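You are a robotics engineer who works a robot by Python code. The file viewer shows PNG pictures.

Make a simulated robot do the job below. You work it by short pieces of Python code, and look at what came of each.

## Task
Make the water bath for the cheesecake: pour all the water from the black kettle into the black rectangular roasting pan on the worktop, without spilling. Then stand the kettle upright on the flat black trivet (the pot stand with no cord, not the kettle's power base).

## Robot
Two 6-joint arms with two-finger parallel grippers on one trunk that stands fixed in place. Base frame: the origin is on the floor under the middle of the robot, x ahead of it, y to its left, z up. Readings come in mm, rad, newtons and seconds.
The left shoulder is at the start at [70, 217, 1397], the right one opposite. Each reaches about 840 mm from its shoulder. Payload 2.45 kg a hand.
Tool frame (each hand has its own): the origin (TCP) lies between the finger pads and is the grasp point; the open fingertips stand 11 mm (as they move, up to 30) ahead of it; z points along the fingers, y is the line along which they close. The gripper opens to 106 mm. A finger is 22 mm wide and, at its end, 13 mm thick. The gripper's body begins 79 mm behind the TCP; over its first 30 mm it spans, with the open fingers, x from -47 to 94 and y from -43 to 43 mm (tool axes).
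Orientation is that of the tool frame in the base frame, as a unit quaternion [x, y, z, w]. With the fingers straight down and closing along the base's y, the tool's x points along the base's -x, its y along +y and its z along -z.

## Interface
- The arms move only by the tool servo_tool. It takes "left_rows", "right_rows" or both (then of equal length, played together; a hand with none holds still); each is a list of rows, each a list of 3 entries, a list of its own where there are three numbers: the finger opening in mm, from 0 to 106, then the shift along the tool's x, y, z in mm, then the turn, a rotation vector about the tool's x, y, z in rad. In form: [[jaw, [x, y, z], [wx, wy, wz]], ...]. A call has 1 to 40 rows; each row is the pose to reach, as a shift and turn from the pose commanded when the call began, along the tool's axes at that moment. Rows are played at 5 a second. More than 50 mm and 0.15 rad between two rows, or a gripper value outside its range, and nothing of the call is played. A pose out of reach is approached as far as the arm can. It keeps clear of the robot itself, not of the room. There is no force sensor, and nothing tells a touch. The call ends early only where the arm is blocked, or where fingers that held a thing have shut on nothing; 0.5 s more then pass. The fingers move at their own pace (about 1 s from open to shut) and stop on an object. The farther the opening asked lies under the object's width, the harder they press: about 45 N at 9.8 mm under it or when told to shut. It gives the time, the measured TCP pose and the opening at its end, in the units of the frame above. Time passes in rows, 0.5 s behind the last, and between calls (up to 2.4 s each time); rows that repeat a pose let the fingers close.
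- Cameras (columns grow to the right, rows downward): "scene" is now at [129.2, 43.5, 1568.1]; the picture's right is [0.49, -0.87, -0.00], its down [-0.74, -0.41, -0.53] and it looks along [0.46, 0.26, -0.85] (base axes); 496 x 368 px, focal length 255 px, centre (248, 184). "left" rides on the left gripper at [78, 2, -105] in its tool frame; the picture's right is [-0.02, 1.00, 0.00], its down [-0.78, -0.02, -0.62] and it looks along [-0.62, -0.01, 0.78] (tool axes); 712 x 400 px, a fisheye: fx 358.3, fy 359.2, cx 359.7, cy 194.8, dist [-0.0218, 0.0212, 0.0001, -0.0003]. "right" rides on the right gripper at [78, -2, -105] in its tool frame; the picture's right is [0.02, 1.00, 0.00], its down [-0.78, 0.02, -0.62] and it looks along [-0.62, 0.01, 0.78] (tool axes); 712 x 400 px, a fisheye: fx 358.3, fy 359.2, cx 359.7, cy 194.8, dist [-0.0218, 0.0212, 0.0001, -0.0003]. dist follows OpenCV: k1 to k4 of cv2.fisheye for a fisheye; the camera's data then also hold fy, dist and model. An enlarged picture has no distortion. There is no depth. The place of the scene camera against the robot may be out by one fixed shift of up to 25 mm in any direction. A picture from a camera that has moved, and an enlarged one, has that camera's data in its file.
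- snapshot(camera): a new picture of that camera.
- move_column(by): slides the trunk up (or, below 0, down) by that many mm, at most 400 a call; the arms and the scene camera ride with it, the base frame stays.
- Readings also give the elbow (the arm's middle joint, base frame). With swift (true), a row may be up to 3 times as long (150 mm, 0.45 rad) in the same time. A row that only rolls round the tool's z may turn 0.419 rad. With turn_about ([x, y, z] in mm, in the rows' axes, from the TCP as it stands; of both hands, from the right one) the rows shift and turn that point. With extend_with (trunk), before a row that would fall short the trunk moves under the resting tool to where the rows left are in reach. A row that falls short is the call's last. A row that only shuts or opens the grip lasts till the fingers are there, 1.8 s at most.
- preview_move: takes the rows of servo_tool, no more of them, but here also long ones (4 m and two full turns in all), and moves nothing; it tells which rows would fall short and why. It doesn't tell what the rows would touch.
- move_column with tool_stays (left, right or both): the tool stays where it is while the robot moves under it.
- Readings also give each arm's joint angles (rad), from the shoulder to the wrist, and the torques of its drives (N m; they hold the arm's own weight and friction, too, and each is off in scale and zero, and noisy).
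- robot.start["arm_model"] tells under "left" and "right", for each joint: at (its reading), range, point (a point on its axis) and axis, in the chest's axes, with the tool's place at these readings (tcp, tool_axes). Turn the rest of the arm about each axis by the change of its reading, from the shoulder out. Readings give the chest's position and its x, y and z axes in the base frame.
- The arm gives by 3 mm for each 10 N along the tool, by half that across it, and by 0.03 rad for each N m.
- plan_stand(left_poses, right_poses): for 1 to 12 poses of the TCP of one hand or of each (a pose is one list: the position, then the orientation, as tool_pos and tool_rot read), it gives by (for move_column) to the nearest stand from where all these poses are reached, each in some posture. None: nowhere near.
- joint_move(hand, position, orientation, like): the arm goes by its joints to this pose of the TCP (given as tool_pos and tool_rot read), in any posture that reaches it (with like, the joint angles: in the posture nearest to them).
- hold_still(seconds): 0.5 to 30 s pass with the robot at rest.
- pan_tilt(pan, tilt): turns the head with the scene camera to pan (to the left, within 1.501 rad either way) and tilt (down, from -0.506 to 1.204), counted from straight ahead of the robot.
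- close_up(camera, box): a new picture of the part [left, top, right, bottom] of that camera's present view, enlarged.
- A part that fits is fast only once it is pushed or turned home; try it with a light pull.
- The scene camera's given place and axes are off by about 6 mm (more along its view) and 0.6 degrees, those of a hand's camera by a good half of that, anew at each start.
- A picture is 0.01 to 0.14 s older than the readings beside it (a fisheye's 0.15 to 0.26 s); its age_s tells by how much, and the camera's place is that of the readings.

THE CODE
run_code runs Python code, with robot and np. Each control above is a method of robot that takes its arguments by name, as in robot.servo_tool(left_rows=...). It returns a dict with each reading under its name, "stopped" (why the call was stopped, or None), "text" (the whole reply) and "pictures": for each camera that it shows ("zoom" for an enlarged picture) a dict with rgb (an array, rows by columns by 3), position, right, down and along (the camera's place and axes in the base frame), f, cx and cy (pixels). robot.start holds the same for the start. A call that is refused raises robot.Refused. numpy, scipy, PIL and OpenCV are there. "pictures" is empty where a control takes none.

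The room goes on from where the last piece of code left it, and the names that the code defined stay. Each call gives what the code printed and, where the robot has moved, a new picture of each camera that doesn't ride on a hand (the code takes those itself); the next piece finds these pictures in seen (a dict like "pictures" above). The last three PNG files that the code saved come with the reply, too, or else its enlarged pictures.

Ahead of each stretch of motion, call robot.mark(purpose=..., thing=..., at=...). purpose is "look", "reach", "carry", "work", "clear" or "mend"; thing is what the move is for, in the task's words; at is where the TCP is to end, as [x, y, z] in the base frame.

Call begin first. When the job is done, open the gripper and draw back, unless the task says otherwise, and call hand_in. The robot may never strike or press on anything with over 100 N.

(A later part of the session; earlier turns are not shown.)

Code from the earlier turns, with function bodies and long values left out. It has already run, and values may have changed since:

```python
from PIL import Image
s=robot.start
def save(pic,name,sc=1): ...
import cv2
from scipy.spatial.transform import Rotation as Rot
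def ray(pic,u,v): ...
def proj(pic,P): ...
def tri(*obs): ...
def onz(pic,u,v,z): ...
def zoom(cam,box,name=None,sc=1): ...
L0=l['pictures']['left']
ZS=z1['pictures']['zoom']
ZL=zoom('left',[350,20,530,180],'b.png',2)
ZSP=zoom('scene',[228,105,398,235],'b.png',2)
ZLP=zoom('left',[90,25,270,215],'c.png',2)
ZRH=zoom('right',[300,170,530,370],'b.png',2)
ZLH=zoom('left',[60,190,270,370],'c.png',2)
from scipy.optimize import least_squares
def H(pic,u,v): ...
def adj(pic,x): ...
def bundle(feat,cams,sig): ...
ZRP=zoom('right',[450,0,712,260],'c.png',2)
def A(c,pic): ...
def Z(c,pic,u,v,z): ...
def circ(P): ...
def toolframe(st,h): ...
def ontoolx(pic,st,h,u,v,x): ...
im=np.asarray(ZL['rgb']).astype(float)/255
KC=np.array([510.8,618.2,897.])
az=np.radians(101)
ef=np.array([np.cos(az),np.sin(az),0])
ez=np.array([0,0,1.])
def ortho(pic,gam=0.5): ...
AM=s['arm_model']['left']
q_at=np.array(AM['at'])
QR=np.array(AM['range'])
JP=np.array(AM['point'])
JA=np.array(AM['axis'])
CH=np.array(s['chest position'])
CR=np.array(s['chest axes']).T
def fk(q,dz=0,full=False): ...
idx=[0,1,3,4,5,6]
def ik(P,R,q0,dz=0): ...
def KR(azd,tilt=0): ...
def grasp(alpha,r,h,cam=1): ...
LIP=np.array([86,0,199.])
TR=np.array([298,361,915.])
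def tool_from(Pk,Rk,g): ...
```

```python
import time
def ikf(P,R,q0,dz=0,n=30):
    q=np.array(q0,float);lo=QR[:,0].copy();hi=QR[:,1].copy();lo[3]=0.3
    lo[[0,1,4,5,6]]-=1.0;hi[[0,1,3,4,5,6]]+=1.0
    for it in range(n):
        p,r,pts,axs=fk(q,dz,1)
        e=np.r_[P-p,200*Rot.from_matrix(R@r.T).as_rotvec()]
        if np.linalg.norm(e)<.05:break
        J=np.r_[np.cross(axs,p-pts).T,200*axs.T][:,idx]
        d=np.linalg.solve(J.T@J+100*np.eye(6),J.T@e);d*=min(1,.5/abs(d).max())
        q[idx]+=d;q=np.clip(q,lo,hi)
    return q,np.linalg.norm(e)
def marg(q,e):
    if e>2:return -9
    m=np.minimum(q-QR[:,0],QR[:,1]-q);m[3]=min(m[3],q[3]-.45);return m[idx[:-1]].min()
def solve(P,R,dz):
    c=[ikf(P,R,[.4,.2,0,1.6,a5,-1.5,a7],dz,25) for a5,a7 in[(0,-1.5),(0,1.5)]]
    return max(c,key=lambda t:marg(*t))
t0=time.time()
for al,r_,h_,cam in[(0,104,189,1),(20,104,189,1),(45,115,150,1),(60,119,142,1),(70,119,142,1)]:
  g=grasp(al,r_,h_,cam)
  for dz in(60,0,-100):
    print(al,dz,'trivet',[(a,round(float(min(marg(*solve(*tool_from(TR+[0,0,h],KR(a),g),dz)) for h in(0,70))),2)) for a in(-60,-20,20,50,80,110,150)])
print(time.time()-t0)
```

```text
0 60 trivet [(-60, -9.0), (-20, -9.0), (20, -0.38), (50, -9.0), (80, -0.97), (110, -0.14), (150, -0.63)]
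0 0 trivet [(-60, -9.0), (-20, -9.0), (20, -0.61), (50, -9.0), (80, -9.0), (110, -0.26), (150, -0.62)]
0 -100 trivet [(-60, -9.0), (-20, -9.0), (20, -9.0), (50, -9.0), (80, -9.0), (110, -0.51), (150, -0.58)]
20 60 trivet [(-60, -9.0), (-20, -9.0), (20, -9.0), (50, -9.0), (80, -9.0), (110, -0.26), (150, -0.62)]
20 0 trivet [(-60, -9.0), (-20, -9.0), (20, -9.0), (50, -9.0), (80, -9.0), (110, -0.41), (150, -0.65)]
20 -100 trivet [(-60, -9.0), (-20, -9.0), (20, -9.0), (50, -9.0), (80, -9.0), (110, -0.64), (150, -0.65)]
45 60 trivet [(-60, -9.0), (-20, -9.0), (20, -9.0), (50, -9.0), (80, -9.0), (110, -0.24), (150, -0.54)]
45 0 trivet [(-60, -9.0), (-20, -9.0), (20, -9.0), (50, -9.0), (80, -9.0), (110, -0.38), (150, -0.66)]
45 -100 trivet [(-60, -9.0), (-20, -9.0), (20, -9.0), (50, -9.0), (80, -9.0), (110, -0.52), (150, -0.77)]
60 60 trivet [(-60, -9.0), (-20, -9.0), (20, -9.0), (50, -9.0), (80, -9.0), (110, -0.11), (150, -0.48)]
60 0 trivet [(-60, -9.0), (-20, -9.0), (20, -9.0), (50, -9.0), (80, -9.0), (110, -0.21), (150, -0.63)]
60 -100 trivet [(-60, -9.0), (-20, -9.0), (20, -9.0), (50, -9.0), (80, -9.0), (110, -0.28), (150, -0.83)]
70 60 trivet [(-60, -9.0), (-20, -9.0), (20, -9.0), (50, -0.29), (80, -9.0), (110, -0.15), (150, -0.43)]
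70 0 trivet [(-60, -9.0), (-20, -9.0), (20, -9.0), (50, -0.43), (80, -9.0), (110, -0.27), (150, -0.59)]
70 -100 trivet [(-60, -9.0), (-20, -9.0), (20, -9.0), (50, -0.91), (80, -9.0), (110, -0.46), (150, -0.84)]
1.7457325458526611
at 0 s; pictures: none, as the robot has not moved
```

```python
def solve(P,R,dz):
    c=[ikf(P,R,[a1,.2,0,1.8,a5,a6,a7],dz,25) for a1,a5,a6,a7 in[(0,0,-1.5,-1.5),(0,0,-1.5,1.5),(-.5,-1.2,-1.5,-1.5),(-.5,1.2,-1.5,1.5),(-.5,0,-.7,0)]]
    return max(c,key=lambda t:marg(*t))
for al,r_,h_,cam in[(0,104,189,1),(0,119,130,1),(15,119,130,1),(30,119,130,1),(45,119,130,1),(60,119,130,1),(70,119,135,1),(80,119,140,1),(90,119,140,1),(100,119,145,1)]:
  g=grasp(al,r_,h_,cam)
  for dz in(65,):
    out=[]
    for a in range(-60,181,10):
        q,e=solve(*tool_from(TR+[0,0,10],KR(a),g),dz);out.append((round(float(marg(q,e)),2),a,q.round(2)))
    out.sort(key=lambda t:-t[0])
    print(al,h_,dz,out[0],[(o_[0],o_[1]) for o_ in out[1:7]])
```

```text
0 189 65 (-0.03, 110, array([-0.01, -0.43,  0.  ,  1.41, -1.94, -1.98, -1.4 ])) [(-0.06, 40), (-0.12, 30), (-0.15, 100), (-0.18, 20), (-0.18, 120), (-0.23, -60)]
0 130 65 (0.11, -60, array([-0.44,  0.9 ,  0.  ,  0.75,  2.75, -1.86,  0.75])) [(0.07, 40), (0.03, -30), (0.0, 30), (-0.04, 20), (-0.06, -20), (-0.06, 100)]
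15 130 65 (-0.04, 110, array([ 0.  , -0.44,  0.  ,  1.38, -1.66, -1.93, -1.28])) [(-0.05, -50), (-0.07, 40), (-0.12, 120), (-0.13, -60), (-0.13, 30), (-0.16, 100)]
30 130 65 (-0.05, 120, array([ 0.11, -0.35,  0.  ,  1.47, -1.32, -2.05, -1.28])) [(-0.08, 110), (-0.16, 40), (-0.21, 30), (-0.21, 130), (-0.24, 100), (-0.29, 170)]
45 130 65 (-0.02, 120, array([ 0.04, -0.33,  0.  ,  1.7 , -1.11, -2.03, -1.34])) [(-0.08, 110), (-0.15, 40), (-0.17, 130), (-0.22, 30), (-0.26, 100), (-0.27, 140)]
60 130 65 (0.02, 110, array([-0.14, -0.38,  0.  ,  2.01, -0.94, -1.89, -1.55])) [(-0.05, 120), (-0.08, 40), (-0.14, 100), (-0.16, 130), (-0.19, 30), (-0.24, 140)]
70 135 65 (0.03, 100, array([-0.27, -0.37,  0.  ,  2.21, -0.74, -1.86, -1.74])) [(0.01, 110), (-0.09, 50), (-0.1, 90), (-0.1, 120), (-0.12, 40), (-0.12, 60)]
80 140 65 (0.08, 80, array([-0.47, -0.14,  0.  ,  2.43, -0.31, -1.9 , -1.92])) [(0.05, 90), (0.01, 70), (-0.02, 100), (-0.02, 180), (-0.04, 60), (-0.06, 170)]
90 140 65 (0.2, 180, array([ 0.01,  0.67,  0.  ,  1.87,  0.69, -1.81,  0.19])) [(0.15, 170), (0.11, 160), (0.09, 80), (0.08, 150), (0.05, 70), (0.05, 140)]
100 145 65 (0.48, 180, array([-0.17,  0.86,  0.  ,  2.  ,  0.8 , -1.52,  0.32])) [(0.44, 170), (0.4, 160), (0.37, 150), (0.34, 140), (0.31, 130), (0.3, 120)]
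at 0 s; pictures: none, as the robot has not moved
```

```python
# pan rim fit from three cameras
rimobs=[('S',ZSP,[(130,226),(360,160),(590,90)],0),('S',ZSP,[(715,128),(800,232),(890,342)],1),('S',ZSP,[(860,454),(600,553),(360,644)],2),('S',ZSP,[(205,590),(85,335)],3),
('L',ZLP,[(1310,922),(1185,1108)],0),('L',ZLP,[(600,1281),(400,1192)],1),('L',ZLP,[(316,1020),(492,425)],2),('L',ZLP,[(700,362),(1260,733)],3),
('R',ZRP,[(520,1080),(1000,816),(1400,592)],0),('R',ZRP,[(130,655),(500,305),(800,27)],2)]
def rres(x):
    c=x[:2];a=x[2];u_=np.array([np.cos(a),np.sin(a)]);v_=np.array([-np.sin(a),np.cos(a)]);r=[]
    for cam,pic,pts,sd in rimobs:
        for u,v in pts:
            o_,d=ray(A(cam,pic),(u-.5)/2,(v-.5)/2);P=(o_+d*(x[5]-o_[2])/d[2])[:2]-c
            r.append([P@v_-x[4],P@u_-x[3],P@v_+x[4],P@u_+x[3]][sd])
    return r
o=least_squares(rres,[607,90,-.7,180,130,975]);print('pan',o.x,np.degrees(o.x[2]),o.fun.round(1));PAN=o.x
for al in(95,100):
  g=grasp(al,117,158,-1)
  for dz in(0,50):
    print('alpha',al,'dz',dz)
    q=np.array([.6,.6,0,1.2,.5,-1.6,1.5])
    seq=[('grasp',KC,KR(101)),('lift',KC+[0,0,40],KR(101)),('lift2',KC+[0,-200,105],KR(115))]
    for t,lz in[(30,1170),(45,1130),(70,1060),(90,1020),(110,1020)]:
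        Rk=KR(138,t);seq.append((t,np.array([612,100,lz])-Rk@LIP,Rk))
    seq+= [('tr+',TR+[0,0,50],KR(140)),('tr',TR,KR(140)),('tr120',TR,KR(120)),('tr150',TR,KR(150))]
    for n,Pk,Rk in seq:
        P,R=tool_from(Pk,Rk,g);q,e=ikf(P,R,[.4,.3,0,1.6,q[4],-1.6,2],dz,60);f_=fk(q,dz,1)[2];print(' ',n,q.round(2),round(e,1),'wrist',f_[5].round(),'elbow',f_[3].round())
```

```text
pan [615.4511  88.8358  -0.6919 191.6107 132.4093 968.3335] -39.6439256382016 [ 1.4 -1.1 -0.9  0.2 -0.3 -0.7  0.5 -0.5 -1.2  0.7 -0.2  0.4  0.6 -0.   0.9  0.  -0.9 -0.9  0.3 -0.4  0.5 -0.5  0.7  0.3  1. ]
alpha 95 dz 0
  grasp [ 0.64  0.68  0.    1.05  0.63 -1.79  1.46] 0.0 wrist [ 529.  522. 1271.] elbow [ 231.  405. 1229.]
  lift [ 0.68  0.71  0.    1.11  0.65 -1.88  1.48] 0.0 wrist [ 529.  522. 1311.] elbow [ 234.  411. 1239.]
  lift2 [ 0.72  0.32  0.    1.49  0.4  -2.18  2.03] 0.0 wrist [ 552.  329. 1376.] elbow [ 278.  312. 1205.]
  30 [ 1.37 -0.28  0.    0.42  0.22 -1.26  2.66] 0.0 wrist [ 665.   52. 1414.] elbow [ 356.  136. 1369.]
  45 [ 0.96 -0.26  0.    1.09  0.29 -1.32  2.6 ] 0.0 wrist [ 617.   96. 1384.] elbow [ 322.  141. 1257.]
  70 [ 0.53 -0.15  0.    1.57  0.69 -1.06  2.41] 0.0 wrist [ 536.  168. 1293.] elbow [ 243.  173. 1157.]
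  90 [ 0.25  0.    0.    1.69  1.3  -0.76  2.02] 0.0 wrist [ 482.  217. 1204.] elbow [ 171.  217. 1115.]
  110 [ 0.07  0.12  0.    1.68  2.15 -0.73  1.34] 0.0 wrist [ 443.  252. 1133.] elbow [ 120.  253. 1104.]
  tr+ [-0.46  2.37  0.    2.26  1.9  -0.63  3.18] 0.0 wrist [ 373.  298. 1339.] elbow [ 191.  424. 1575.]
  tr [-0.02  0.68  0.    2.21  0.8  -1.95  2.88] 0.0 wrist [ 373.  298. 1289.] elbow [  94.  404. 1164.]
  tr120 [-0.09  0.63  0.    2.32  0.78 -2.    2.59] 0.0 wrist [ 347.  276. 1289.] elbow [  77.  392. 1154.]
  tr150 [-0.    0.73  0.    2.16  0.83 -1.91  3.04] 0.0 wrist [ 383.  312. 1289.] elbow [  98.  415. 1174.]
alpha 95 dz 50
  grasp [ 0.62  0.64  0.    0.95  0.6  -1.67  1.41] 0.0 wrist [ 529.  522. 1271.] elbow [ 232.  395. 1269.]
  lift [ 0.63  0.68  0.    1.03  0.63 -1.77  1.45] 0.0 wrist [ 529.  522. 1311.] elbow [ 230.  403. 1276.]
  lift2 [ 0.63  0.32  0.    1.47  0.39 -2.07  2.01] 0.0 wrist [ 552.  329. 1376.] elbow [ 261.  310. 1236.]
  30 [ 1.3  -0.28  0.    0.41  0.22 -1.17  2.63] 0.0 wrist [ 665.   52. 1414.] elbow [ 353.  136. 1398.]
  45 [ 0.89 -0.26  0.    1.07  0.3  -1.23  2.55] 0.0 wrist [ 617.   96. 1384.] elbow [ 311.  142. 1287.]
  70 [ 0.46 -0.14  0.    1.5   0.75 -0.96  2.3 ] 0.0 wrist [ 536.  168. 1293.] elbow [ 228.  175. 1196.]
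  90 [ 0.21  0.    0.    1.58  1.45 -0.74  1.81] 0.0 wrist [ 482.  217. 1204.] elbow [ 161.  217. 1162.]
  110 [ 0.07  0.1   0.    1.53  2.26 -0.82  1.17] 0.0 wrist [ 443.  252. 1133.] elbow [ 120.  248. 1153.]
  tr+ [-0.66  2.46  0.    2.21  1.8  -0.45  3.28] 0.0 wrist [ 373.  298. 1339.] elbow [ 235.  403. 1612.]
  tr [-0.1   0.57  0.    2.14  0.65 -1.86  2.77] 0.0 wrist [ 373.  298. 1289.] elbow [  74.  377. 1194.]
  tr120 [-0.18  0.51  0.    2.24  0.61 -1.91  2.45] 0.0 wrist [ 347.  276. 1289.] elbow [  53.  362. 1186.]
  tr150 [-0.07  0.62  0.    2.09  0.68 -1.83  2.93] 0.0 wrist [ 383.  312. 1289.] elbow [  81.  390. 1203.]
alpha 100 dz 0
  grasp [ 0.66  0.7   0.    0.99  0.72 -1.78  1.43] 0.0 wrist [ 526.  540. 1269.] elbow [ 232.  410. 1235.]
  lift [ 0.69  0.73  0.    1.05  0.74 -1.87  1.46] 0.0 wrist [ 526.  540. 1309.] elbow [ 234.  416. 1245.]
  lift2 [ 0.7   0.38  0.    1.51  0.55 -2.13  2.09] 0.0 wrist [ 544.  346. 1374.] elbow [ 269.  328. 1204.]
  30 [ 1.22 -0.28  0.    0.67  0.23 -1.28  2.64] 0.0 wrist [ 654.   62. 1402.] elbow [ 348.  136. 1326.]
  45 [ 0.9  -0.25  0.    1.16  0.35 -1.25  2.58] 0.0 wrist [ 608.  103. 1369.] elbow [ 314.  143. 1241.]
  70 [ 0.49 -0.14  0.    1.56  0.79 -0.97  2.34] 0.0 wrist [ 533.  171. 1274.] elbow [ 234.  175. 1151.]
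  90 [ 0.24 -0.01  0.    1.65  1.47 -0.72  1.85] 0.0 wrist [ 484.  216. 1185.] elbow [ 168.  216. 1114.]
  110 [ 0.09  0.09  0.    1.61  2.29 -0.79  1.2 ] 0.0 wrist [ 449.  246. 1116.] elbow [ 126.  245. 1104.]
  tr+ [-0.38  2.08  0.    2.29  1.66 -0.78  3.24] 0.0 wrist [ 359.  310. 1337.] elbow [ 151.  477. 1520.]
  tr [-0.12  0.89  0.    2.24  0.97 -1.7   2.98] 0.0 wrist [ 359.  310. 1287.] elbow [  77.  448. 1207.]
  tr120 [-0.18  0.89  0.    2.33  1.01 -1.72  2.71] 0.0 wrist [ 338.  292. 1287.] elbow [  66.  448. 1207.]
  tr150 [-0.1   0.92  0.    2.2   0.97 -1.67  3.13] 0.0 wrist [ 367.  321. 1287.] elbow [  80.  455. 1215.]
alpha 100 dz 50
  grasp [ 0.65  0.66  0.    0.87  0.68 -1.66  1.37] 0.0 wrist [ 526.  540. 1269.] elbow [ 234.  400. 1277.]
  lift [ 0.65  0.7   0.    0.97  0.72 -1.76  1.42] 0.0 wrist [ 526.  540. 1309.] elbow [ 232.  408. 1283.]
  lift2 [ 0.61  0.37  0.    1.48  0.53 -2.02  2.05] 0.0 wrist [ 544.  346. 1374.] elbow [ 252.  325. 1236.]
  30 [ 1.15 -0.27  0.    0.65  0.23 -1.2   2.61] 0.0 wrist [ 654.   62. 1402.] elbow [ 343.  137. 1355.]
  45 [ 0.83 -0.25  0.    1.13  0.36 -1.16  2.52] 0.0 wrist [ 608.  103. 1369.] elbow [ 302.  144. 1273.]
  70 [ 0.43 -0.13  0.    1.49  0.87 -0.88  2.21] 0.0 wrist [ 533.  171. 1274.] elbow [ 221.  178. 1191.]
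  90 [ 0.21 -0.    0.    1.52  1.64 -0.72  1.62] 0.0 wrist [ 484.  216. 1185.] elbow [ 161.  216. 1162.]
  110 [ 0.1   0.08  0.    1.45  2.37 -0.9   1.05] 0.0 wrist [ 449.  246. 1116.] elbow [ 128.  241. 1154.]
  tr+ [-0.61  2.25  0.    2.24  1.59 -0.52  3.35] 0.0 wrist [ 359.  310. 1337.] elbow [ 201.  448. 1584.]
  tr [-0.18  0.72  0.    2.17  0.79 -1.68  2.85] 0.0 wrist [ 359.  310. 1287.] elbow [  59.  413. 1221.]
  tr120 [-0.24  0.69  0.    2.25  0.8  -1.71  2.55] 0.0 wrist [ 338.  292. 1287.] elbow [  43.  407. 1217.]
  tr150 [-0.16  0.76  0.    2.13  0.8  -1.65  3.01] 0.0 wrist [ 367.  321. 1287.] elbow [  64.  421. 1228.]
at 0 s; pictures: none, as the robot has not moved
```

```python
G=grasp(98,117,155,-1);DZ=60
PG,RG=tool_from(KC,KR(101),G);print(PG,RG)
def quat(R):return Rot.from_matrix(R).as_quat()
def body_pts(q,dz):
    P,R,pts,_=fk(q,dz,1)
    L=[(pts[5],55),(pts[6],50),((pts[5]+pts[4])/2,50),(pts[3],60)]
    for t in[(0,70,0),(0,-70,0),(0,70,-56),(0,-70,-56),(90,25,-100),(90,-25,-100),(-42,38,-100),(-42,-38,-100)]:L.append((P+R@t,8))
    return L
def cab(q,dz):
    d=[]
    for c,r_ in body_pts(q,dz):
        a=(975-c[0]-c[1])/2**.5;b=1410-c[2]
        d.append((np.hypot(max(a,0),max(b,0)) if max(a,b)>0 else max(a,b))-r_)
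    return round(min(d))
for off in[(-130,-90,70),(-90,-100,60),(-40,-110,55),(15,-90,45)]:
    P=PG+off;q1,e=ikf(P,RG,[.6,.6,0,1.2,.5,-1.6,1.5],DZ,60)
    print(off,q1.round(2),e.round(2),[cab(q_at+(q1-q_at)*t,DZ) for t in np.linspace(0,1,11)])
    print([fk(q_at+(q1-q_at)*t,DZ)[0].round().tolist() for t in np.linspace(0,1,6)])
poses=[np.r_[PG,quat(RG)].tolist()]
for t,lz in[(45,1130),(90,1020),(110,1020)]:
    Rk=KR(138,t);P,R=tool_from(np.array([612,100,lz])-Rk@LIP,Rk,G);poses.append(np.r_[P,quat(R)].tolist())
for h in(0,40):
    P,R=tool_from(TR+[0,0,h],KR(135),G);poses.append(np.r_[P,quat(R)].tolist());print(ikf(P,R,[-.2,.6,0,2.17,.7,-1.7,2.7],DZ))
print(robot.plan_stand(left_poses=poses)['text'])
```

```text
[ 533.1247  503.3496 1052.    ] [[ 0.189  -0.9816  0.0266]
 [-0.9721 -0.1908 -0.1366]
 [ 0.1392  0.     -0.9903]]
(-130, -90, 70) [-0.22  1.37  0.    1.87  1.44 -1.35  2.04] 0.05 [29, 14, 5, 2, -2, -3, -1, 5, 14, 36, 65]
[[363.0, 480.0, 1495.0], [392.0, 485.0, 1417.0], [410.0, 480.0, 1338.0], [417.0, 466.0, 1260.0], [414.0, 443.0, 1187.0], [403.0, 413.0, 1122.0]]
(-90, -100, 60) [ 0.1   0.91  0.    1.74  1.07 -1.73  1.92] 0.0 [29, 11, -2, -9, -17, -21, -20, -16, -5, 23, 56]
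[[363.0, 480.0, 1495.0], [387.0, 499.0, 1416.0], [407.0, 501.0, 1334.0], [424.0, 484.0, 1253.0], [436.0, 451.0, 1178.0], [443.0, 403.0, 1112.0]]
(-40, -110, 55) [ 0.33  0.66  0.    1.55  0.8  -1.86  1.79] 0.0 [29, 6, -12, -24, -34, -42, -45, -43, -26, 9, 44]
[[363.0, 480.0, 1495.0], [389.0, 515.0, 1420.0], [417.0, 524.0, 1336.0], [445.0, 507.0, 1251.0], [471.0, 462.0, 1172.0], [493.0, 393.0, 1107.0]]
(15, -90, 45) [ 0.57  0.54  0.    1.21  0.61 -1.82  1.61] 0.0 [29, -1, -26, -46, -58, -74, -84, -70, -27, 11, 43]
[[363.0, 480.0, 1495.0], [395.0, 537.0, 1433.0], [431.0, 565.0, 1350.0], [471.0, 555.0, 1257.0], [512.0, 504.0, 1168.0], [548.0, 413.0, 1097.0]]
(array([-0.1729,  0.6052,  0.    ,  2.1529,  0.6903, -1.751 ,  2.7054]), np.float64(0.007935580053382466))
(array([-0.1237,  0.7155,  0.    ,  2.2218,  0.8192, -1.8027,  2.81  ]), np.float64(0.04249207303493384))
by: 0.0
at 0 s; pictures: scene
```

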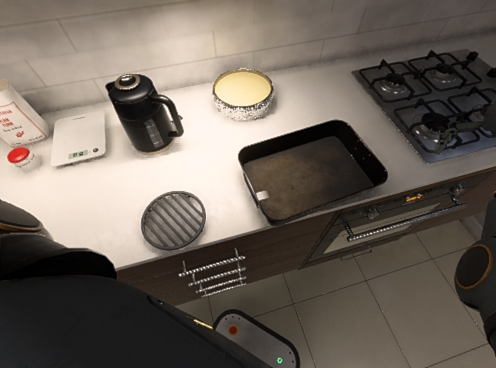

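```python
ZC0=zoom('left',[400,280,500,380],'a.png')
robot.mark(purpose='reach',thing='black kettle',at=PG.round().tolist())
st=robot.move_column(by=60);print(st['text'])
ZC1=zoom('left',[400,250,500,350],'b.png')
L1=robot.snapshot(camera='left')['pictures']['left'];save(L1,'c.png')
def edge(pic):
    im=np.asarray(pic['rgb']).astype(float).mean(2);out=[]
    for u in(60,200,350,450):
        col=cv2.GaussianBlur(im,(0,0),1.2)[:,u];v=np.argmin(np.diff(col))+.5;out.append((u,v))
    return out
E=[]
for pic in(ZC0,ZC1):
    e_=edge(pic);print(e_);sl=[]
    for u,v in e_:
        o_,d=ray(A('L',pic),u,v);sl.append(d[2]/(d[0]+d[1]))
    print(o_[0]+o_[1],o_[2],sl);E.append((o_[0]+o_[1],o_[2],np.median(sl)))
(a0,z0,m0),(a1,z1_,m1)=E;sx=(z1_-z0+m0*a0-m1*a1)/(m0-m1);print('cab edge x+y',sx,'z',z0+m0*(sx-a0))
```

```text
time: 1.4
left_tool_pos: [368.5, 481.3, 1492.4]
left_tool_rot: [0.001, 1.0, -0.001, -0.001]
left_finger_gap: 106.2
left_joint angles: [0.281, 2.128, 0.0, 1.627, 2.142, -1.82, 0.049]
left_joint torques: [9.46, 16.81, 0.13, -3.6, 0.14, -0.08, -0.02]
left_elbow: [54.1, 470.2, 1615.5]
right_tool_pos: [641.5, -215.4, 1212.0]
right_tool_rot: [-0.001, 1.0, -0.002, -0.002]
right_finger_gap: 105.9
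right_joint angles: [0.984, 0.0, 0.0, 1.038, -0.002, -2.021, 0.0]
right_joint torques: [19.26, 2.39, 0.16, 7.04, 0.0, 0.05, 0.09]
right_elbow: [333.2, -217.8, 1317.1]
trunk travel left (down, up): [-930.0, 10.0]
chest position: [4.6, 2.4, 1456.3]
chest axes: [[1.0, 0.0, -0.0032], [0.0, 1.0, -0.0015], [0.0032, 0.0015, 1.0]]
head pan, tilt: [0.51, 1.011]
[(60, np.float64(439.5)), (200, np.float64(375.5)), (350, np.float64(304.5)), (450, np.float64(258.5))]
776.6160128587694 1534.9831313064983 [np.float64(-0.4424435741182995), np.float64(-0.4416821657169736), np.float64(-0.4419174359953839), np.float64(-0.44153731927722195)]
[(60, np.float64(617.5)), (200, np.float64(336.5)), (350, np.float64(92.5)), (450, np.float64(3.5))]
778.2160128587695 1594.7831313064983 [np.float64(-0.4619873367242356), np.float64(-0.5545478978620438), np.float64(-0.6316928728903081), np.float64(-0.6469155769393156)]
cab edge x+y 1178.0748944068637 z 1357.6186773866061
at 1 s; pictures: scene, a.png, b.png, c.png
```

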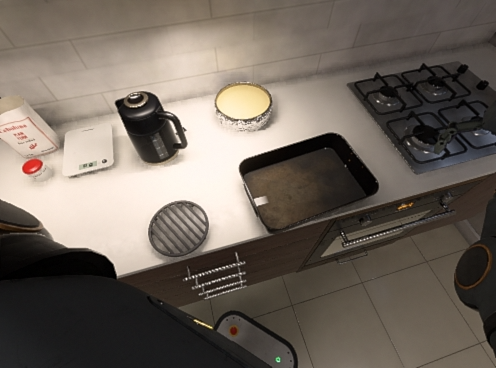

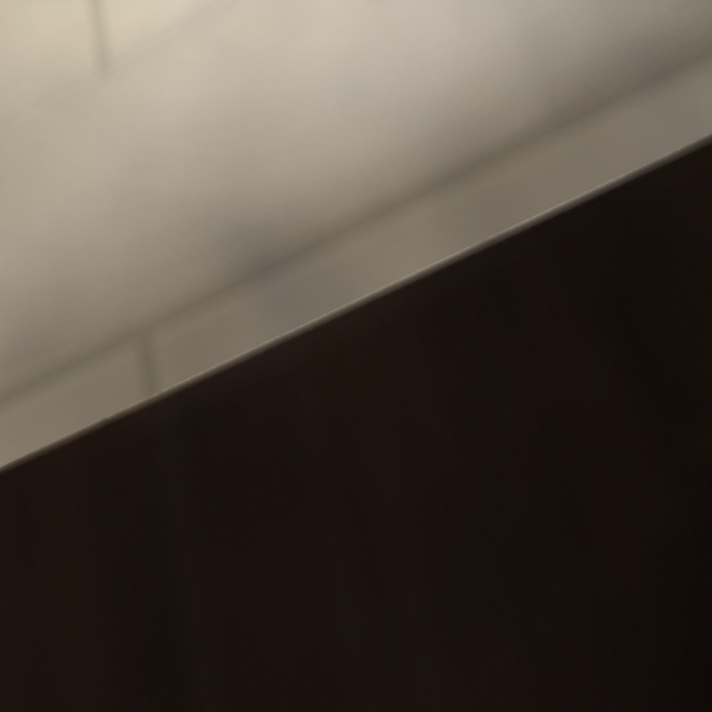

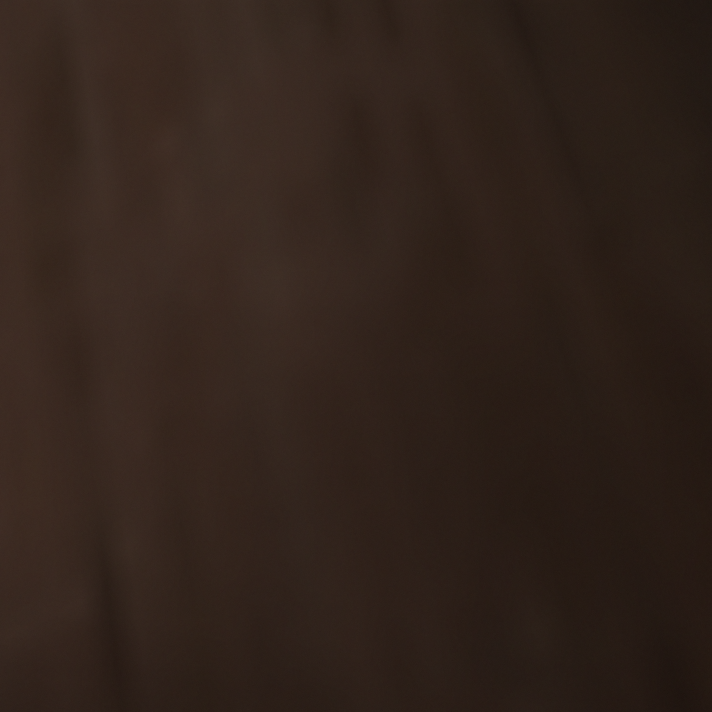

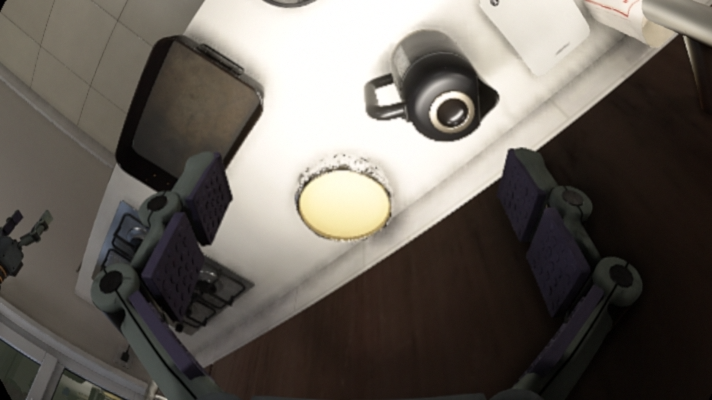

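```python
ZC1=zoom('left',[400,170,500,270])
sl=[]
for u,v in edge(ZC1):
    o_,d=ray(A('L',ZC1),u,v);sl.append(d[2]/(d[0]+d[1]))
print(sl);m1=np.median(sl)
sx=(z1_-z0+m0*a0-m1*a1)/(m0-m1);print('cab edge x+y',sx,'z',z0+m0*(sx-a0))
for u,v in[(648,8),(708,22),(700,85)]:
    o_,d=ray(A('L',L1),u,v)
    print([(o_+d*(c-o_[0]-o_[1])/(d[0]+d[1])).round() for c in(sx-50,sx)])
for P,al in[((400,340,1130),98),((420,340,1130),90),((440,320,1130),90),((430,340,1150),85),((400,350,1130),90),((450,300,1130),95)]:
    R=KR(101)@grasp(al,0,0,-1)[1];q1,e=ikf(np.array(P),R,[.1,.6,0,1.9,.5,-1.6,1.7],DZ,60)
    print(P,al,q1.round(2),e.round(2),[cab(q_at+(q1-q_at)*t,DZ) for t in np.linspace(0,1,11)])
    print([fk(q_at+(q1-q_at)*t,DZ,1)[2][5].round().tolist() for t in np.linspace(0,1,6)])
```

```text
[np.float64(-0.8200920552923853), np.float64(-0.8205441059132348), np.float64(-0.819983260035162), np.float64(-0.8202075938274888)]
cab edge x+y 938.139036224947 z 1463.6222917496332
[array([ 295.,  594., 1482.]), array([ 296.,  642., 1431.])]
[array([ 292.,  597., 1510.]), array([ 291.,  647., 1471.])]
[array([ 309.,  579., 1527.]), array([ 317.,  621., 1496.])]
(400, 340, 1130) 98 [-0.06  1.02  0.    2.04  1.17 -1.68  2.18] 0.0 [29, 17, 11, 9, 10, 15, 25, 38, 56, 80, 108]
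[[363.0, 479.0, 1712.0], [394.0, 484.0, 1623.0], [412.0, 471.0, 1537.0], [416.0, 445.0, 1460.0], [410.0, 410.0, 1395.0], [394.0, 370.0, 1345.0]]
(420, 340, 1130) 90 [ 0.11  0.69  0.    1.99  0.77 -2.    2.05] 0.01 [29, 14, 6, 3, 3, 9, 20, 35, 55, 82, 110]
[[363.0, 479.0, 1712.0], [393.0, 492.0, 1617.0], [414.0, 479.0, 1527.0], [425.0, 445.0, 1449.0], [426.0, 396.0, 1388.0], [420.0, 340.0, 1347.0]]
(440, 320, 1130) 90 [ 0.2   0.51  0.    1.94  0.59 -2.09  1.97] 0.01 [29, 12, 2, -2, -3, 3, 14, 30, 53, 81, 110]
[[363.0, 479.0, 1712.0], [392.0, 498.0, 1614.0], [416.0, 485.0, 1521.0], [432.0, 445.0, 1441.0], [440.0, 387.0, 1382.0], [440.0, 320.0, 1347.0]]
(430, 340, 1150) 85 [ 0.21  0.56  0.    1.98  0.56 -2.16  1.97] 0.01 [29, 13, 4, 2, 3, 9, 20, 36, 56, 80, 107]
[[363.0, 479.0, 1712.0], [392.0, 495.0, 1617.0], [414.0, 479.0, 1528.0], [429.0, 440.0, 1453.0], [435.0, 384.0, 1398.0], [434.0, 321.0, 1366.0]]
(400, 350, 1130) 90 [ 0.01  0.86  0.    2.05  0.93 -1.89  2.14] 0.03 [29, 16, 10, 8, 10, 17, 28, 43, 63, 89, 116]
[[363.0, 479.0, 1712.0], [394.0, 486.0, 1619.0], [412.0, 471.0, 1530.0], [418.0, 440.0, 1453.0], [413.0, 397.0, 1391.0], [400.0, 350.0, 1347.0]]
(450, 300, 1130) 95 [ 0.22  0.49  0.    1.92  0.65 -2.06  1.99] 0.01 [29, 12, 1, -4, -5, 0, 11, 26, 50, 78, 107]
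[[363.0, 479.0, 1712.0], [392.0, 500.0, 1615.0], [417.0, 487.0, 1521.0], [435.0, 447.0, 1441.0], [445.0, 388.0, 1381.0], [446.0, 319.0, 1346.0]]
at 1 s; pictures: 024_zoom.png
```

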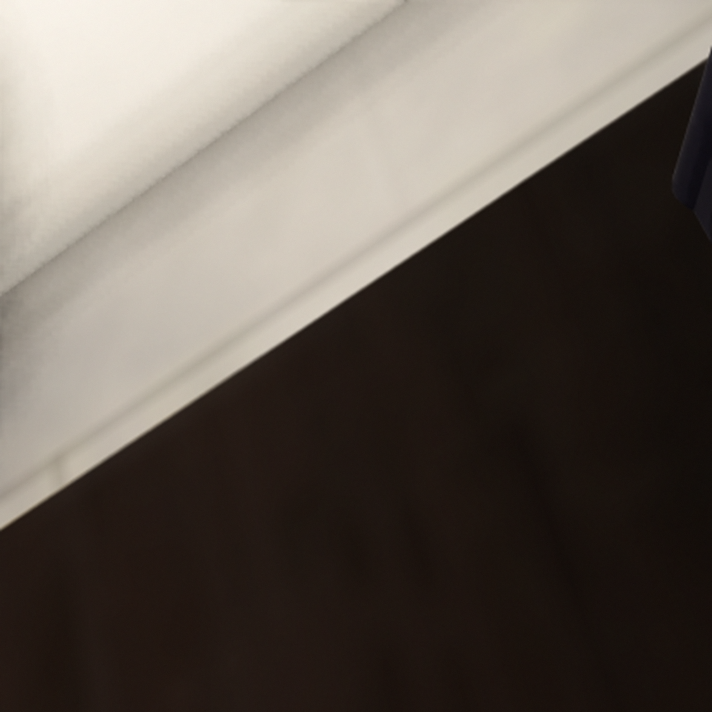

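```python
def cab(q,dz):
    d=[]
    for c,r_ in body_pts(q,dz):
        a=(938-c[0]-c[1])/2**.5;b=1450-c[2]
        d.append((np.hypot(max(a,0),max(b,0)) if max(a,b)>0 else max(a,b))-r_)
    return round(min(d))
from scipy.spatial.transform import Slerp
P0,R0t=toolframe(st,'left')
def line(Pa,Ra,Pb,Rb,n,ease=True):
    sl=Slerp([0,1],Rot.from_matrix([Ra,Rb]));t=np.arange(1,n+1)/n
    if ease:t=t*t*(3-2*t)
    return [(Pa+(np.array(Pb)-Pa)*k,sl(k).as_matrix()) for k in t]
def track(path,q,dz=60):
    Q=[]
    for P,R in path:
        q,e=ikf(P,R,q,dz,80);Q.append(np.r_[q,e])
    return np.array(Q)
Rm=Rot.from_euler('z',20,degrees=True).as_matrix()@R0t
for Pm in[(345,440,1400),(340,430,1370),(350,440,1350),(330,420,1350),(340,420,1320),(360,440,1300),(320,400,1300)]:
    Q=track(line(P0,R0t,Pm,Rm,10),q_at);qm=Q[-1,:7]
    print(Pm,Q[-1].round(2),[cab(q[:7],60) for q in Q])
    for P,al in[((420,350,1130),98)]:
        R=KR(101)@grasp(al,0,0,-1)[1];q1,e=ikf(np.array(P),R,[.1,.6,0,1.9,.5,-1.6,1.7],DZ,60)
        print('   ',q1.round(2),[cab(qm+(q1-qm)*t,DZ) for t in np.linspace(0,1,11)],[fk(qm+(q1-qm)*t,DZ)[0].round().tolist() for t in np.linspace(.25,.75,3)])
```

```text
(345, 440, 1400) [ 0.49  1.65  0.    1.98  1.85 -2.02  0.79 37.34] [-1, 2, 7, 14, 21, 26, 37, 48, 55, 57]
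    [ 0.04  0.91  0.    1.95  1.09 -1.77  2.1 ] [57, 49, 43, 36, 31, 28, 28, 31, 45, 66, 91] [[389.0, 409.0, 1346.0], [413.0, 395.0, 1274.0], [423.0, 375.0, 1201.0]]
(340, 430, 1370) [ 0.41  1.67  0.    2.06  1.84 -1.93  0.85 48.91] [-1, 3, 10, 17, 24, 40, 54, 61, 67, 68]
    [ 0.04  0.91  0.    1.95  1.09 -1.77  2.1 ] [68, 61, 56, 48, 42, 38, 36, 39, 51, 69, 91] [[388.0, 394.0, 1327.0], [410.0, 385.0, 1263.0], [421.0, 370.0, 1197.0]]
(350, 440, 1350) [ 0.4   1.48  0.    2.03  1.63 -1.97  0.84 55.5 ] [-1, 2, 7, 12, 17, 27, 34, 40, 44, 46]
    [ 0.04  0.91  0.    1.95  1.09 -1.77  2.1 ] [46, 45, 45, 40, 37, 36, 36, 43, 55, 72, 91] [[406.0, 397.0, 1300.0], [419.0, 385.0, 1244.0], [424.0, 369.0, 1187.0]]
(330, 420, 1350) [ 0.35  1.69  0.    2.13  1.84 -1.86  0.92 57.91] [-1, 5, 13, 22, 36, 54, 66, 76, 82, 85]
    [ 0.04  0.91  0.    1.95  1.09 -1.77  2.1 ] [85, 76, 71, 62, 54, 49, 45, 46, 55, 71, 91] [[385.0, 379.0, 1315.0], [408.0, 375.0, 1258.0], [420.0, 366.0, 1195.0]]
(340, 420, 1320) [ 0.25  1.66  0.    2.13  1.79 -1.81  0.92 58.41] [-1, 4, 11, 19, 35, 51, 61, 70, 77, 80]
    [ 0.04  0.91  0.    1.95  1.09 -1.77  2.1 ] [80, 73, 65, 58, 53, 48, 46, 50, 60, 74, 91] [[387.0, 377.0, 1288.0], [406.0, 374.0, 1239.0], [417.0, 365.0, 1185.0]]
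(360, 440, 1300) [ 0.16  1.68  0.    2.04  1.76 -1.72  0.83 57.7 ] [-2, 1, 5, 10, 19, 32, 39, 48, 52, 52]
    [ 0.04  0.91  0.    1.95  1.09 -1.77  2.1 ] [52, 47, 43, 39, 37, 36, 41, 49, 61, 75, 91] [[396.0, 394.0, 1268.0], [409.0, 387.0, 1222.0], [417.0, 372.0, 1176.0]]
(320, 400, 1300) [ 0.26  1.44  0.    2.24  1.59 -1.91  1.07 68.58] [0, 7, 17, 29, 47, 63, 78, 93, 105, 110]
    [ 0.04  0.91  0.    1.95  1.09 -1.77  2.1 ] [110, 102, 92, 83, 75, 68, 63, 64, 69, 78, 91] [[387.0, 353.0, 1268.0], [406.0, 354.0, 1228.0], [417.0, 353.0, 1181.0]]
at 1 s; pictures: none, as the robot has not moved
```

```python
def rows_from(path,Pc,Rc,jaw):
    jaws=np.broadcast_to(jaw,(len(path),))
    return [[float(j),(Rc.T@(P-Pc)).tolist(),Rot.from_matrix(Rc.T@R).as_rotvec().tolist()] for (P,R),j in zip(path,jaws)]
Rm=Rot.from_euler('z',45,degrees=True).as_matrix()@R0t
for Pm in[(395,390,1370),(405,380,1350),(410,385,1330)]:
    path=line(P0,R0t,Pm,Rm,10)
    Q=track(path,q_at);qm=Q[-1,:7]
    print(Pm,Q[-1].round(2),[cab(q[:7],60) for q in Q],Q[:,5].round(2))
    for P,al in[((420,350,1130),98),((450,350,1120),98)]:
        R=KR(101)@grasp(al,0,0,-1)[1];q1,e=ikf(np.array(P),R,[.1,.6,0,1.9,.5,-1.6,1.7],DZ,60)
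        print('   ',q1.round(2),[cab(qm+(q1-qm)*t,DZ) for t in np.linspace(0,1,11)],[fk(qm+(q1-qm)*t,DZ)[0].round().tolist() for t in np.linspace(.25,.75,3)])
    print(robot.preview_move(left_rows=rows_from(path,P0,R0t,70))['text'])
```

```text
(395, 390, 1370) [ 0.11  2.07  0.    1.98  2.08 -1.48  1.14  0.  ] [-1, 2, 8, 15, 24, 33, 42, 48, 51, 53] [-1.8  -1.78 -1.76 -1.73 -1.69 -1.64 -1.59 -1.54 -1.5  -1.48]
    [ 0.04  0.91  0.    1.95  1.09 -1.77  2.1 ] [53, 43, 35, 29, 26, 24, 25, 34, 50, 70, 91] [[404.0, 405.0, 1312.0], [413.0, 403.0, 1249.0], [419.0, 385.0, 1187.0]]
    [ 0.17  0.73  0.    1.83  0.91 -1.87  1.99] [53, 40, 28, 19, 12, 7, 6, 17, 37, 61, 86] [[412.0, 416.0, 1316.0], [429.0, 421.0, 1250.0], [443.0, 399.0, 1182.0]]
every row is in reach
(405, 380, 1350) [ 0.01  2.15  0.    1.98  2.12 -1.36  1.13  0.  ] [-1, 2, 8, 15, 24, 33, 42, 48, 51, 53] [-1.8  -1.78 -1.75 -1.71 -1.65 -1.59 -1.51 -1.43 -1.38 -1.36]
    [ 0.04  0.91  0.    1.95  1.09 -1.77  2.1 ] [53, 43, 36, 30, 26, 25, 27, 37, 52, 71, 91] [[408.0, 400.0, 1299.0], [412.0, 402.0, 1241.0], [417.0, 386.0, 1183.0]]
    [ 0.17  0.73  0.    1.83  0.91 -1.87  1.99] [53, 40, 29, 19, 12, 8, 8, 20, 40, 62, 86] [[416.0, 412.0, 1303.0], [429.0, 421.0, 1242.0], [441.0, 401.0, 1178.0]]
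every row is in reach
(410, 385, 1330) [-0.03  2.11  0.    1.98  2.07 -1.33  1.14  0.  ] [-1, 2, 6, 13, 20, 28, 37, 42, 45, 46] [-1.8  -1.78 -1.75 -1.71 -1.65 -1.58 -1.5  -1.42 -1.35 -1.33]
    [ 0.04  0.91  0.    1.95  1.09 -1.77  2.1 ] [46, 38, 32, 28, 25, 24, 29, 40, 55, 73, 91] [[410.0, 402.0, 1283.0], [412.0, 403.0, 1230.0], [416.0, 385.0, 1177.0]]
    [ 0.17  0.73  0.    1.83  0.91 -1.87  1.99] [46, 34, 25, 17, 11, 7, 12, 25, 44, 65, 86] [[418.0, 414.0, 1286.0], [429.0, 422.0, 1231.0], [440.0, 401.0, 1172.0]]
every row is in reach
at 1 s; pictures: scene
```

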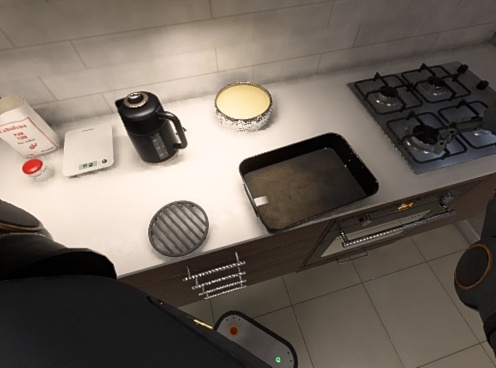

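```python
def bez(ctrl,Ra,Rb,n):
    sl=Slerp([0,1],Rot.from_matrix([Ra,Rb]));out=[]
    for t in np.arange(1,n+1)/n:
        k=t*t*(3-2*t);c=np.array(ctrl,float)
        while len(c)>1:c=c[:-1]*(1-k)+c[1:]*k
        out.append((c[0],sl(k).as_matrix()))
    return out
def brief(st):
    print('t',st['time'],'stopped',st['stopped'])
    for k in('left_tool_pos','left_tool_rot','left_finger_gap','left_joint angles','left_joint torques','left_elbow','chest position'):print(' ',k,st[k])
Pm=np.array([393,380,1365.])
path=bez([P0,[368,420,1470],Pm],R0t,Rm,9)
Q=track(path,q_at);print(Q.round(2),[cab(q[:7],60) for q in Q])
assert Q[:,7].max()<1
st=robot.servo_tool(left_rows=rows_from(path,P0,R0t,np.linspace(100,70,9)));brief(st)
qm=np.array(st['left_joint angles']);P1=np.array([415,350,1130.]);q1,e=ikf(P1,RG,[.1,.6,0,1.9,.5,-1.6,1.7],DZ,60)
cl=[cab(qm+(q1-qm)*t,DZ) for t in np.linspace(0,1,11)];print(q1,cl)
if st['stopped'] is None and min(cl)>20:
    st=robot.joint_move(hand='left',position=P1.tolist(),orientation=quat(RG).tolist(),like=q1.tolist());print(st['text'])
L2=robot.snapshot(camera='left')['pictures']['left'];save(L2,'a.png',2)
```

```text
[[ 0.25  2.14  0.    1.62  2.16 -1.8   0.07  0.  ]
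 [ 0.26  2.14  0.    1.67  2.16 -1.78  0.18  0.  ]
 [ 0.27  2.13  0.    1.73  2.16 -1.76  0.34  0.01]
 [ 0.27  2.12  0.    1.8   2.16 -1.72  0.52  0.01]
 [ 0.25  2.1   0.    1.87  2.15 -1.66  0.71  0.02]
 [ 0.21  2.08  0.    1.93  2.12 -1.6   0.89  0.03]
 [ 0.16  2.08  0.    1.97  2.1  -1.53  1.03  0.03]
 [ 0.12  2.08  0.    2.    2.09 -1.47  1.13  0.02]
 [ 0.1   2.09  0.    2.01  2.09 -1.45  1.16  0.  ]] [0, 8, 19, 30, 42, 52, 58, 60, 61]
t 4.8 stopped None
  left_tool_pos [391.6, 377.0, 1367.2]
  left_tool_rot [-0.382, 0.924, 0.0, 0.002]
  left_finger_gap 70.5
  left_joint angles [0.134, 2.061, 0.0, 2.035, 2.066, -1.478, 1.192]
  left_joint torques [10.15, 14.37, -0.02, -3.64, 0.05, 0.05, -0.03]
  left_elbow [78.4, 477.7, 1597.8]
  chest position [4.3, 1.9, 1456.3]
[ 0.0136  0.9497  0.      1.9689  1.115  -1.7398  2.1184] [70, 59, 50, 43, 38, 35, 34, 40, 54, 72, 94]
time: 7.2
left_tool_pos: [415.1, 349.8, 1128.1]
left_tool_rot: [0.771, -0.633, 0.053, 0.045]
left_finger_gap: 70.5
left_joint angles: [-0.01, 0.984, 0.0, 1.991, 1.14, -1.714, 2.143]
left_joint torques: [11.28, 12.88, 0.11, 4.39, 0.13, 0.15, 0.04]
left_elbow: [99.1, 465.5, 1291.1]
right_tool_pos: [641.5, -213.4, 1212.8]
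right_tool_rot: [-0.001, 1.0, -0.002, -0.001]
right_finger_gap: 105.9
right_joint angles: [0.984, 0.0, 0.0, 1.038, -0.002, -2.021, 0.0]
right_joint torques: [19.0, 1.61, -0.73, 6.24, 0.1, 0.06, 0.16]
right_elbow: [333.2, -217.8, 1317.1]
trunk travel left (down, up): [-930.0, 10.0]
chest position: [5.1, 2.7, 1456.3]
chest axes: [[1.0, 0.0, -0.0033], [0.0, 1.0, -0.0008], [0.0033, 0.0008, 1.0]]
head pan, tilt: [0.51, 1.011]
at 7 s; pictures: scene, a.png
```

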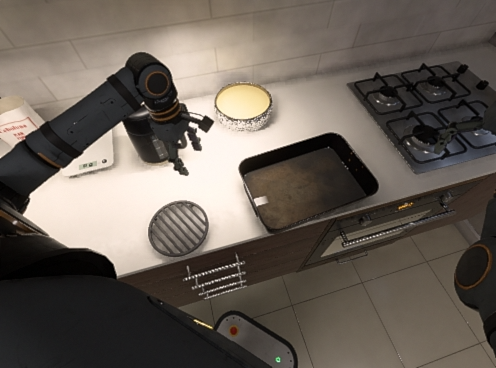

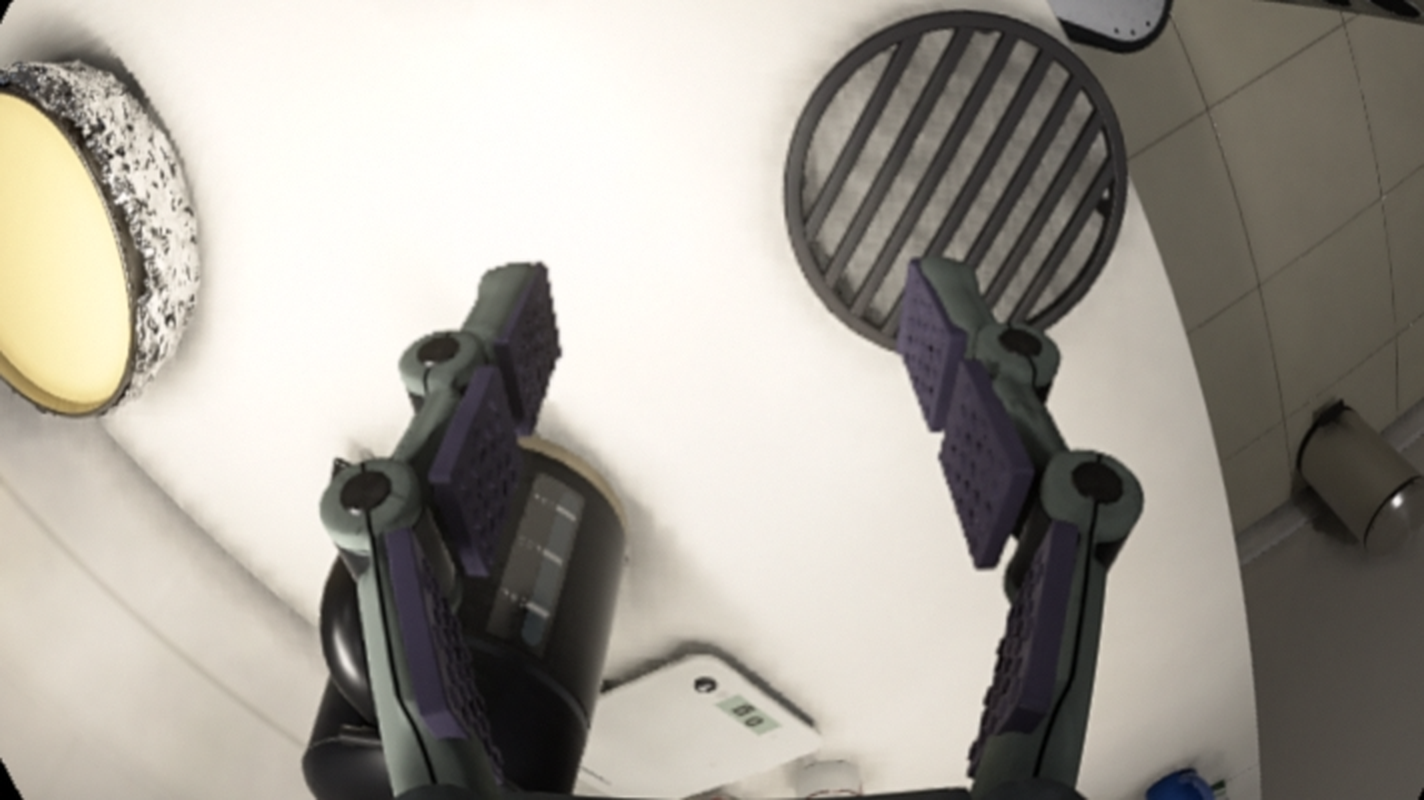

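```python
st2=st
ZT2=zoom('left',[385,0,572,182],'a.png',2)
ZK2=zoom('left',[235,215,375,355],'b.png',2)
ZS3=zoom('scene',[115,50,235,185],'c.png',2)
seq=[(PG+[10,-60,25],RG),(PG,RG)]
ks=[(KC+[0,0,40],KR(101)),(KC+[0,-200,100],KR(115,10))]
for t,lx,ly,lz in[(25,560,220,1175),(45,612,100,1130),(70,612,100,1060),(90,612,100,1020),(112,612,100,1020),(80,612,100,1050),(40,560,180,1140),(10,380,330,1185)]:
    Rk=KR(138,t);ks.append((np.array([lx,ly,lz])-Rk@LIP,Rk))
ks+=[(TR+[0,0,40],KR(135)),(TR-[0,0,5],KR(135))]
seq+=[tool_from(*k,G) for k in ks]
Pe,Re=seq[-1];seq.append((Pe+Re@[70,0,-20],Re))
print(robot.preview_move(left_rows=rows_from(seq,P1,RG,70))['text'])
```

```text
left hand would fall short: row 13 (row 13: joint 5 at its end (1 is at the shoulder); short by 187.0 mm and 0.192 rad; another posture of the arm reaches the last pose; with extend_with the robot looks for a place from which the rows are in reach)
at 7 s; pictures: scene, a.png, b.png, c.png
```

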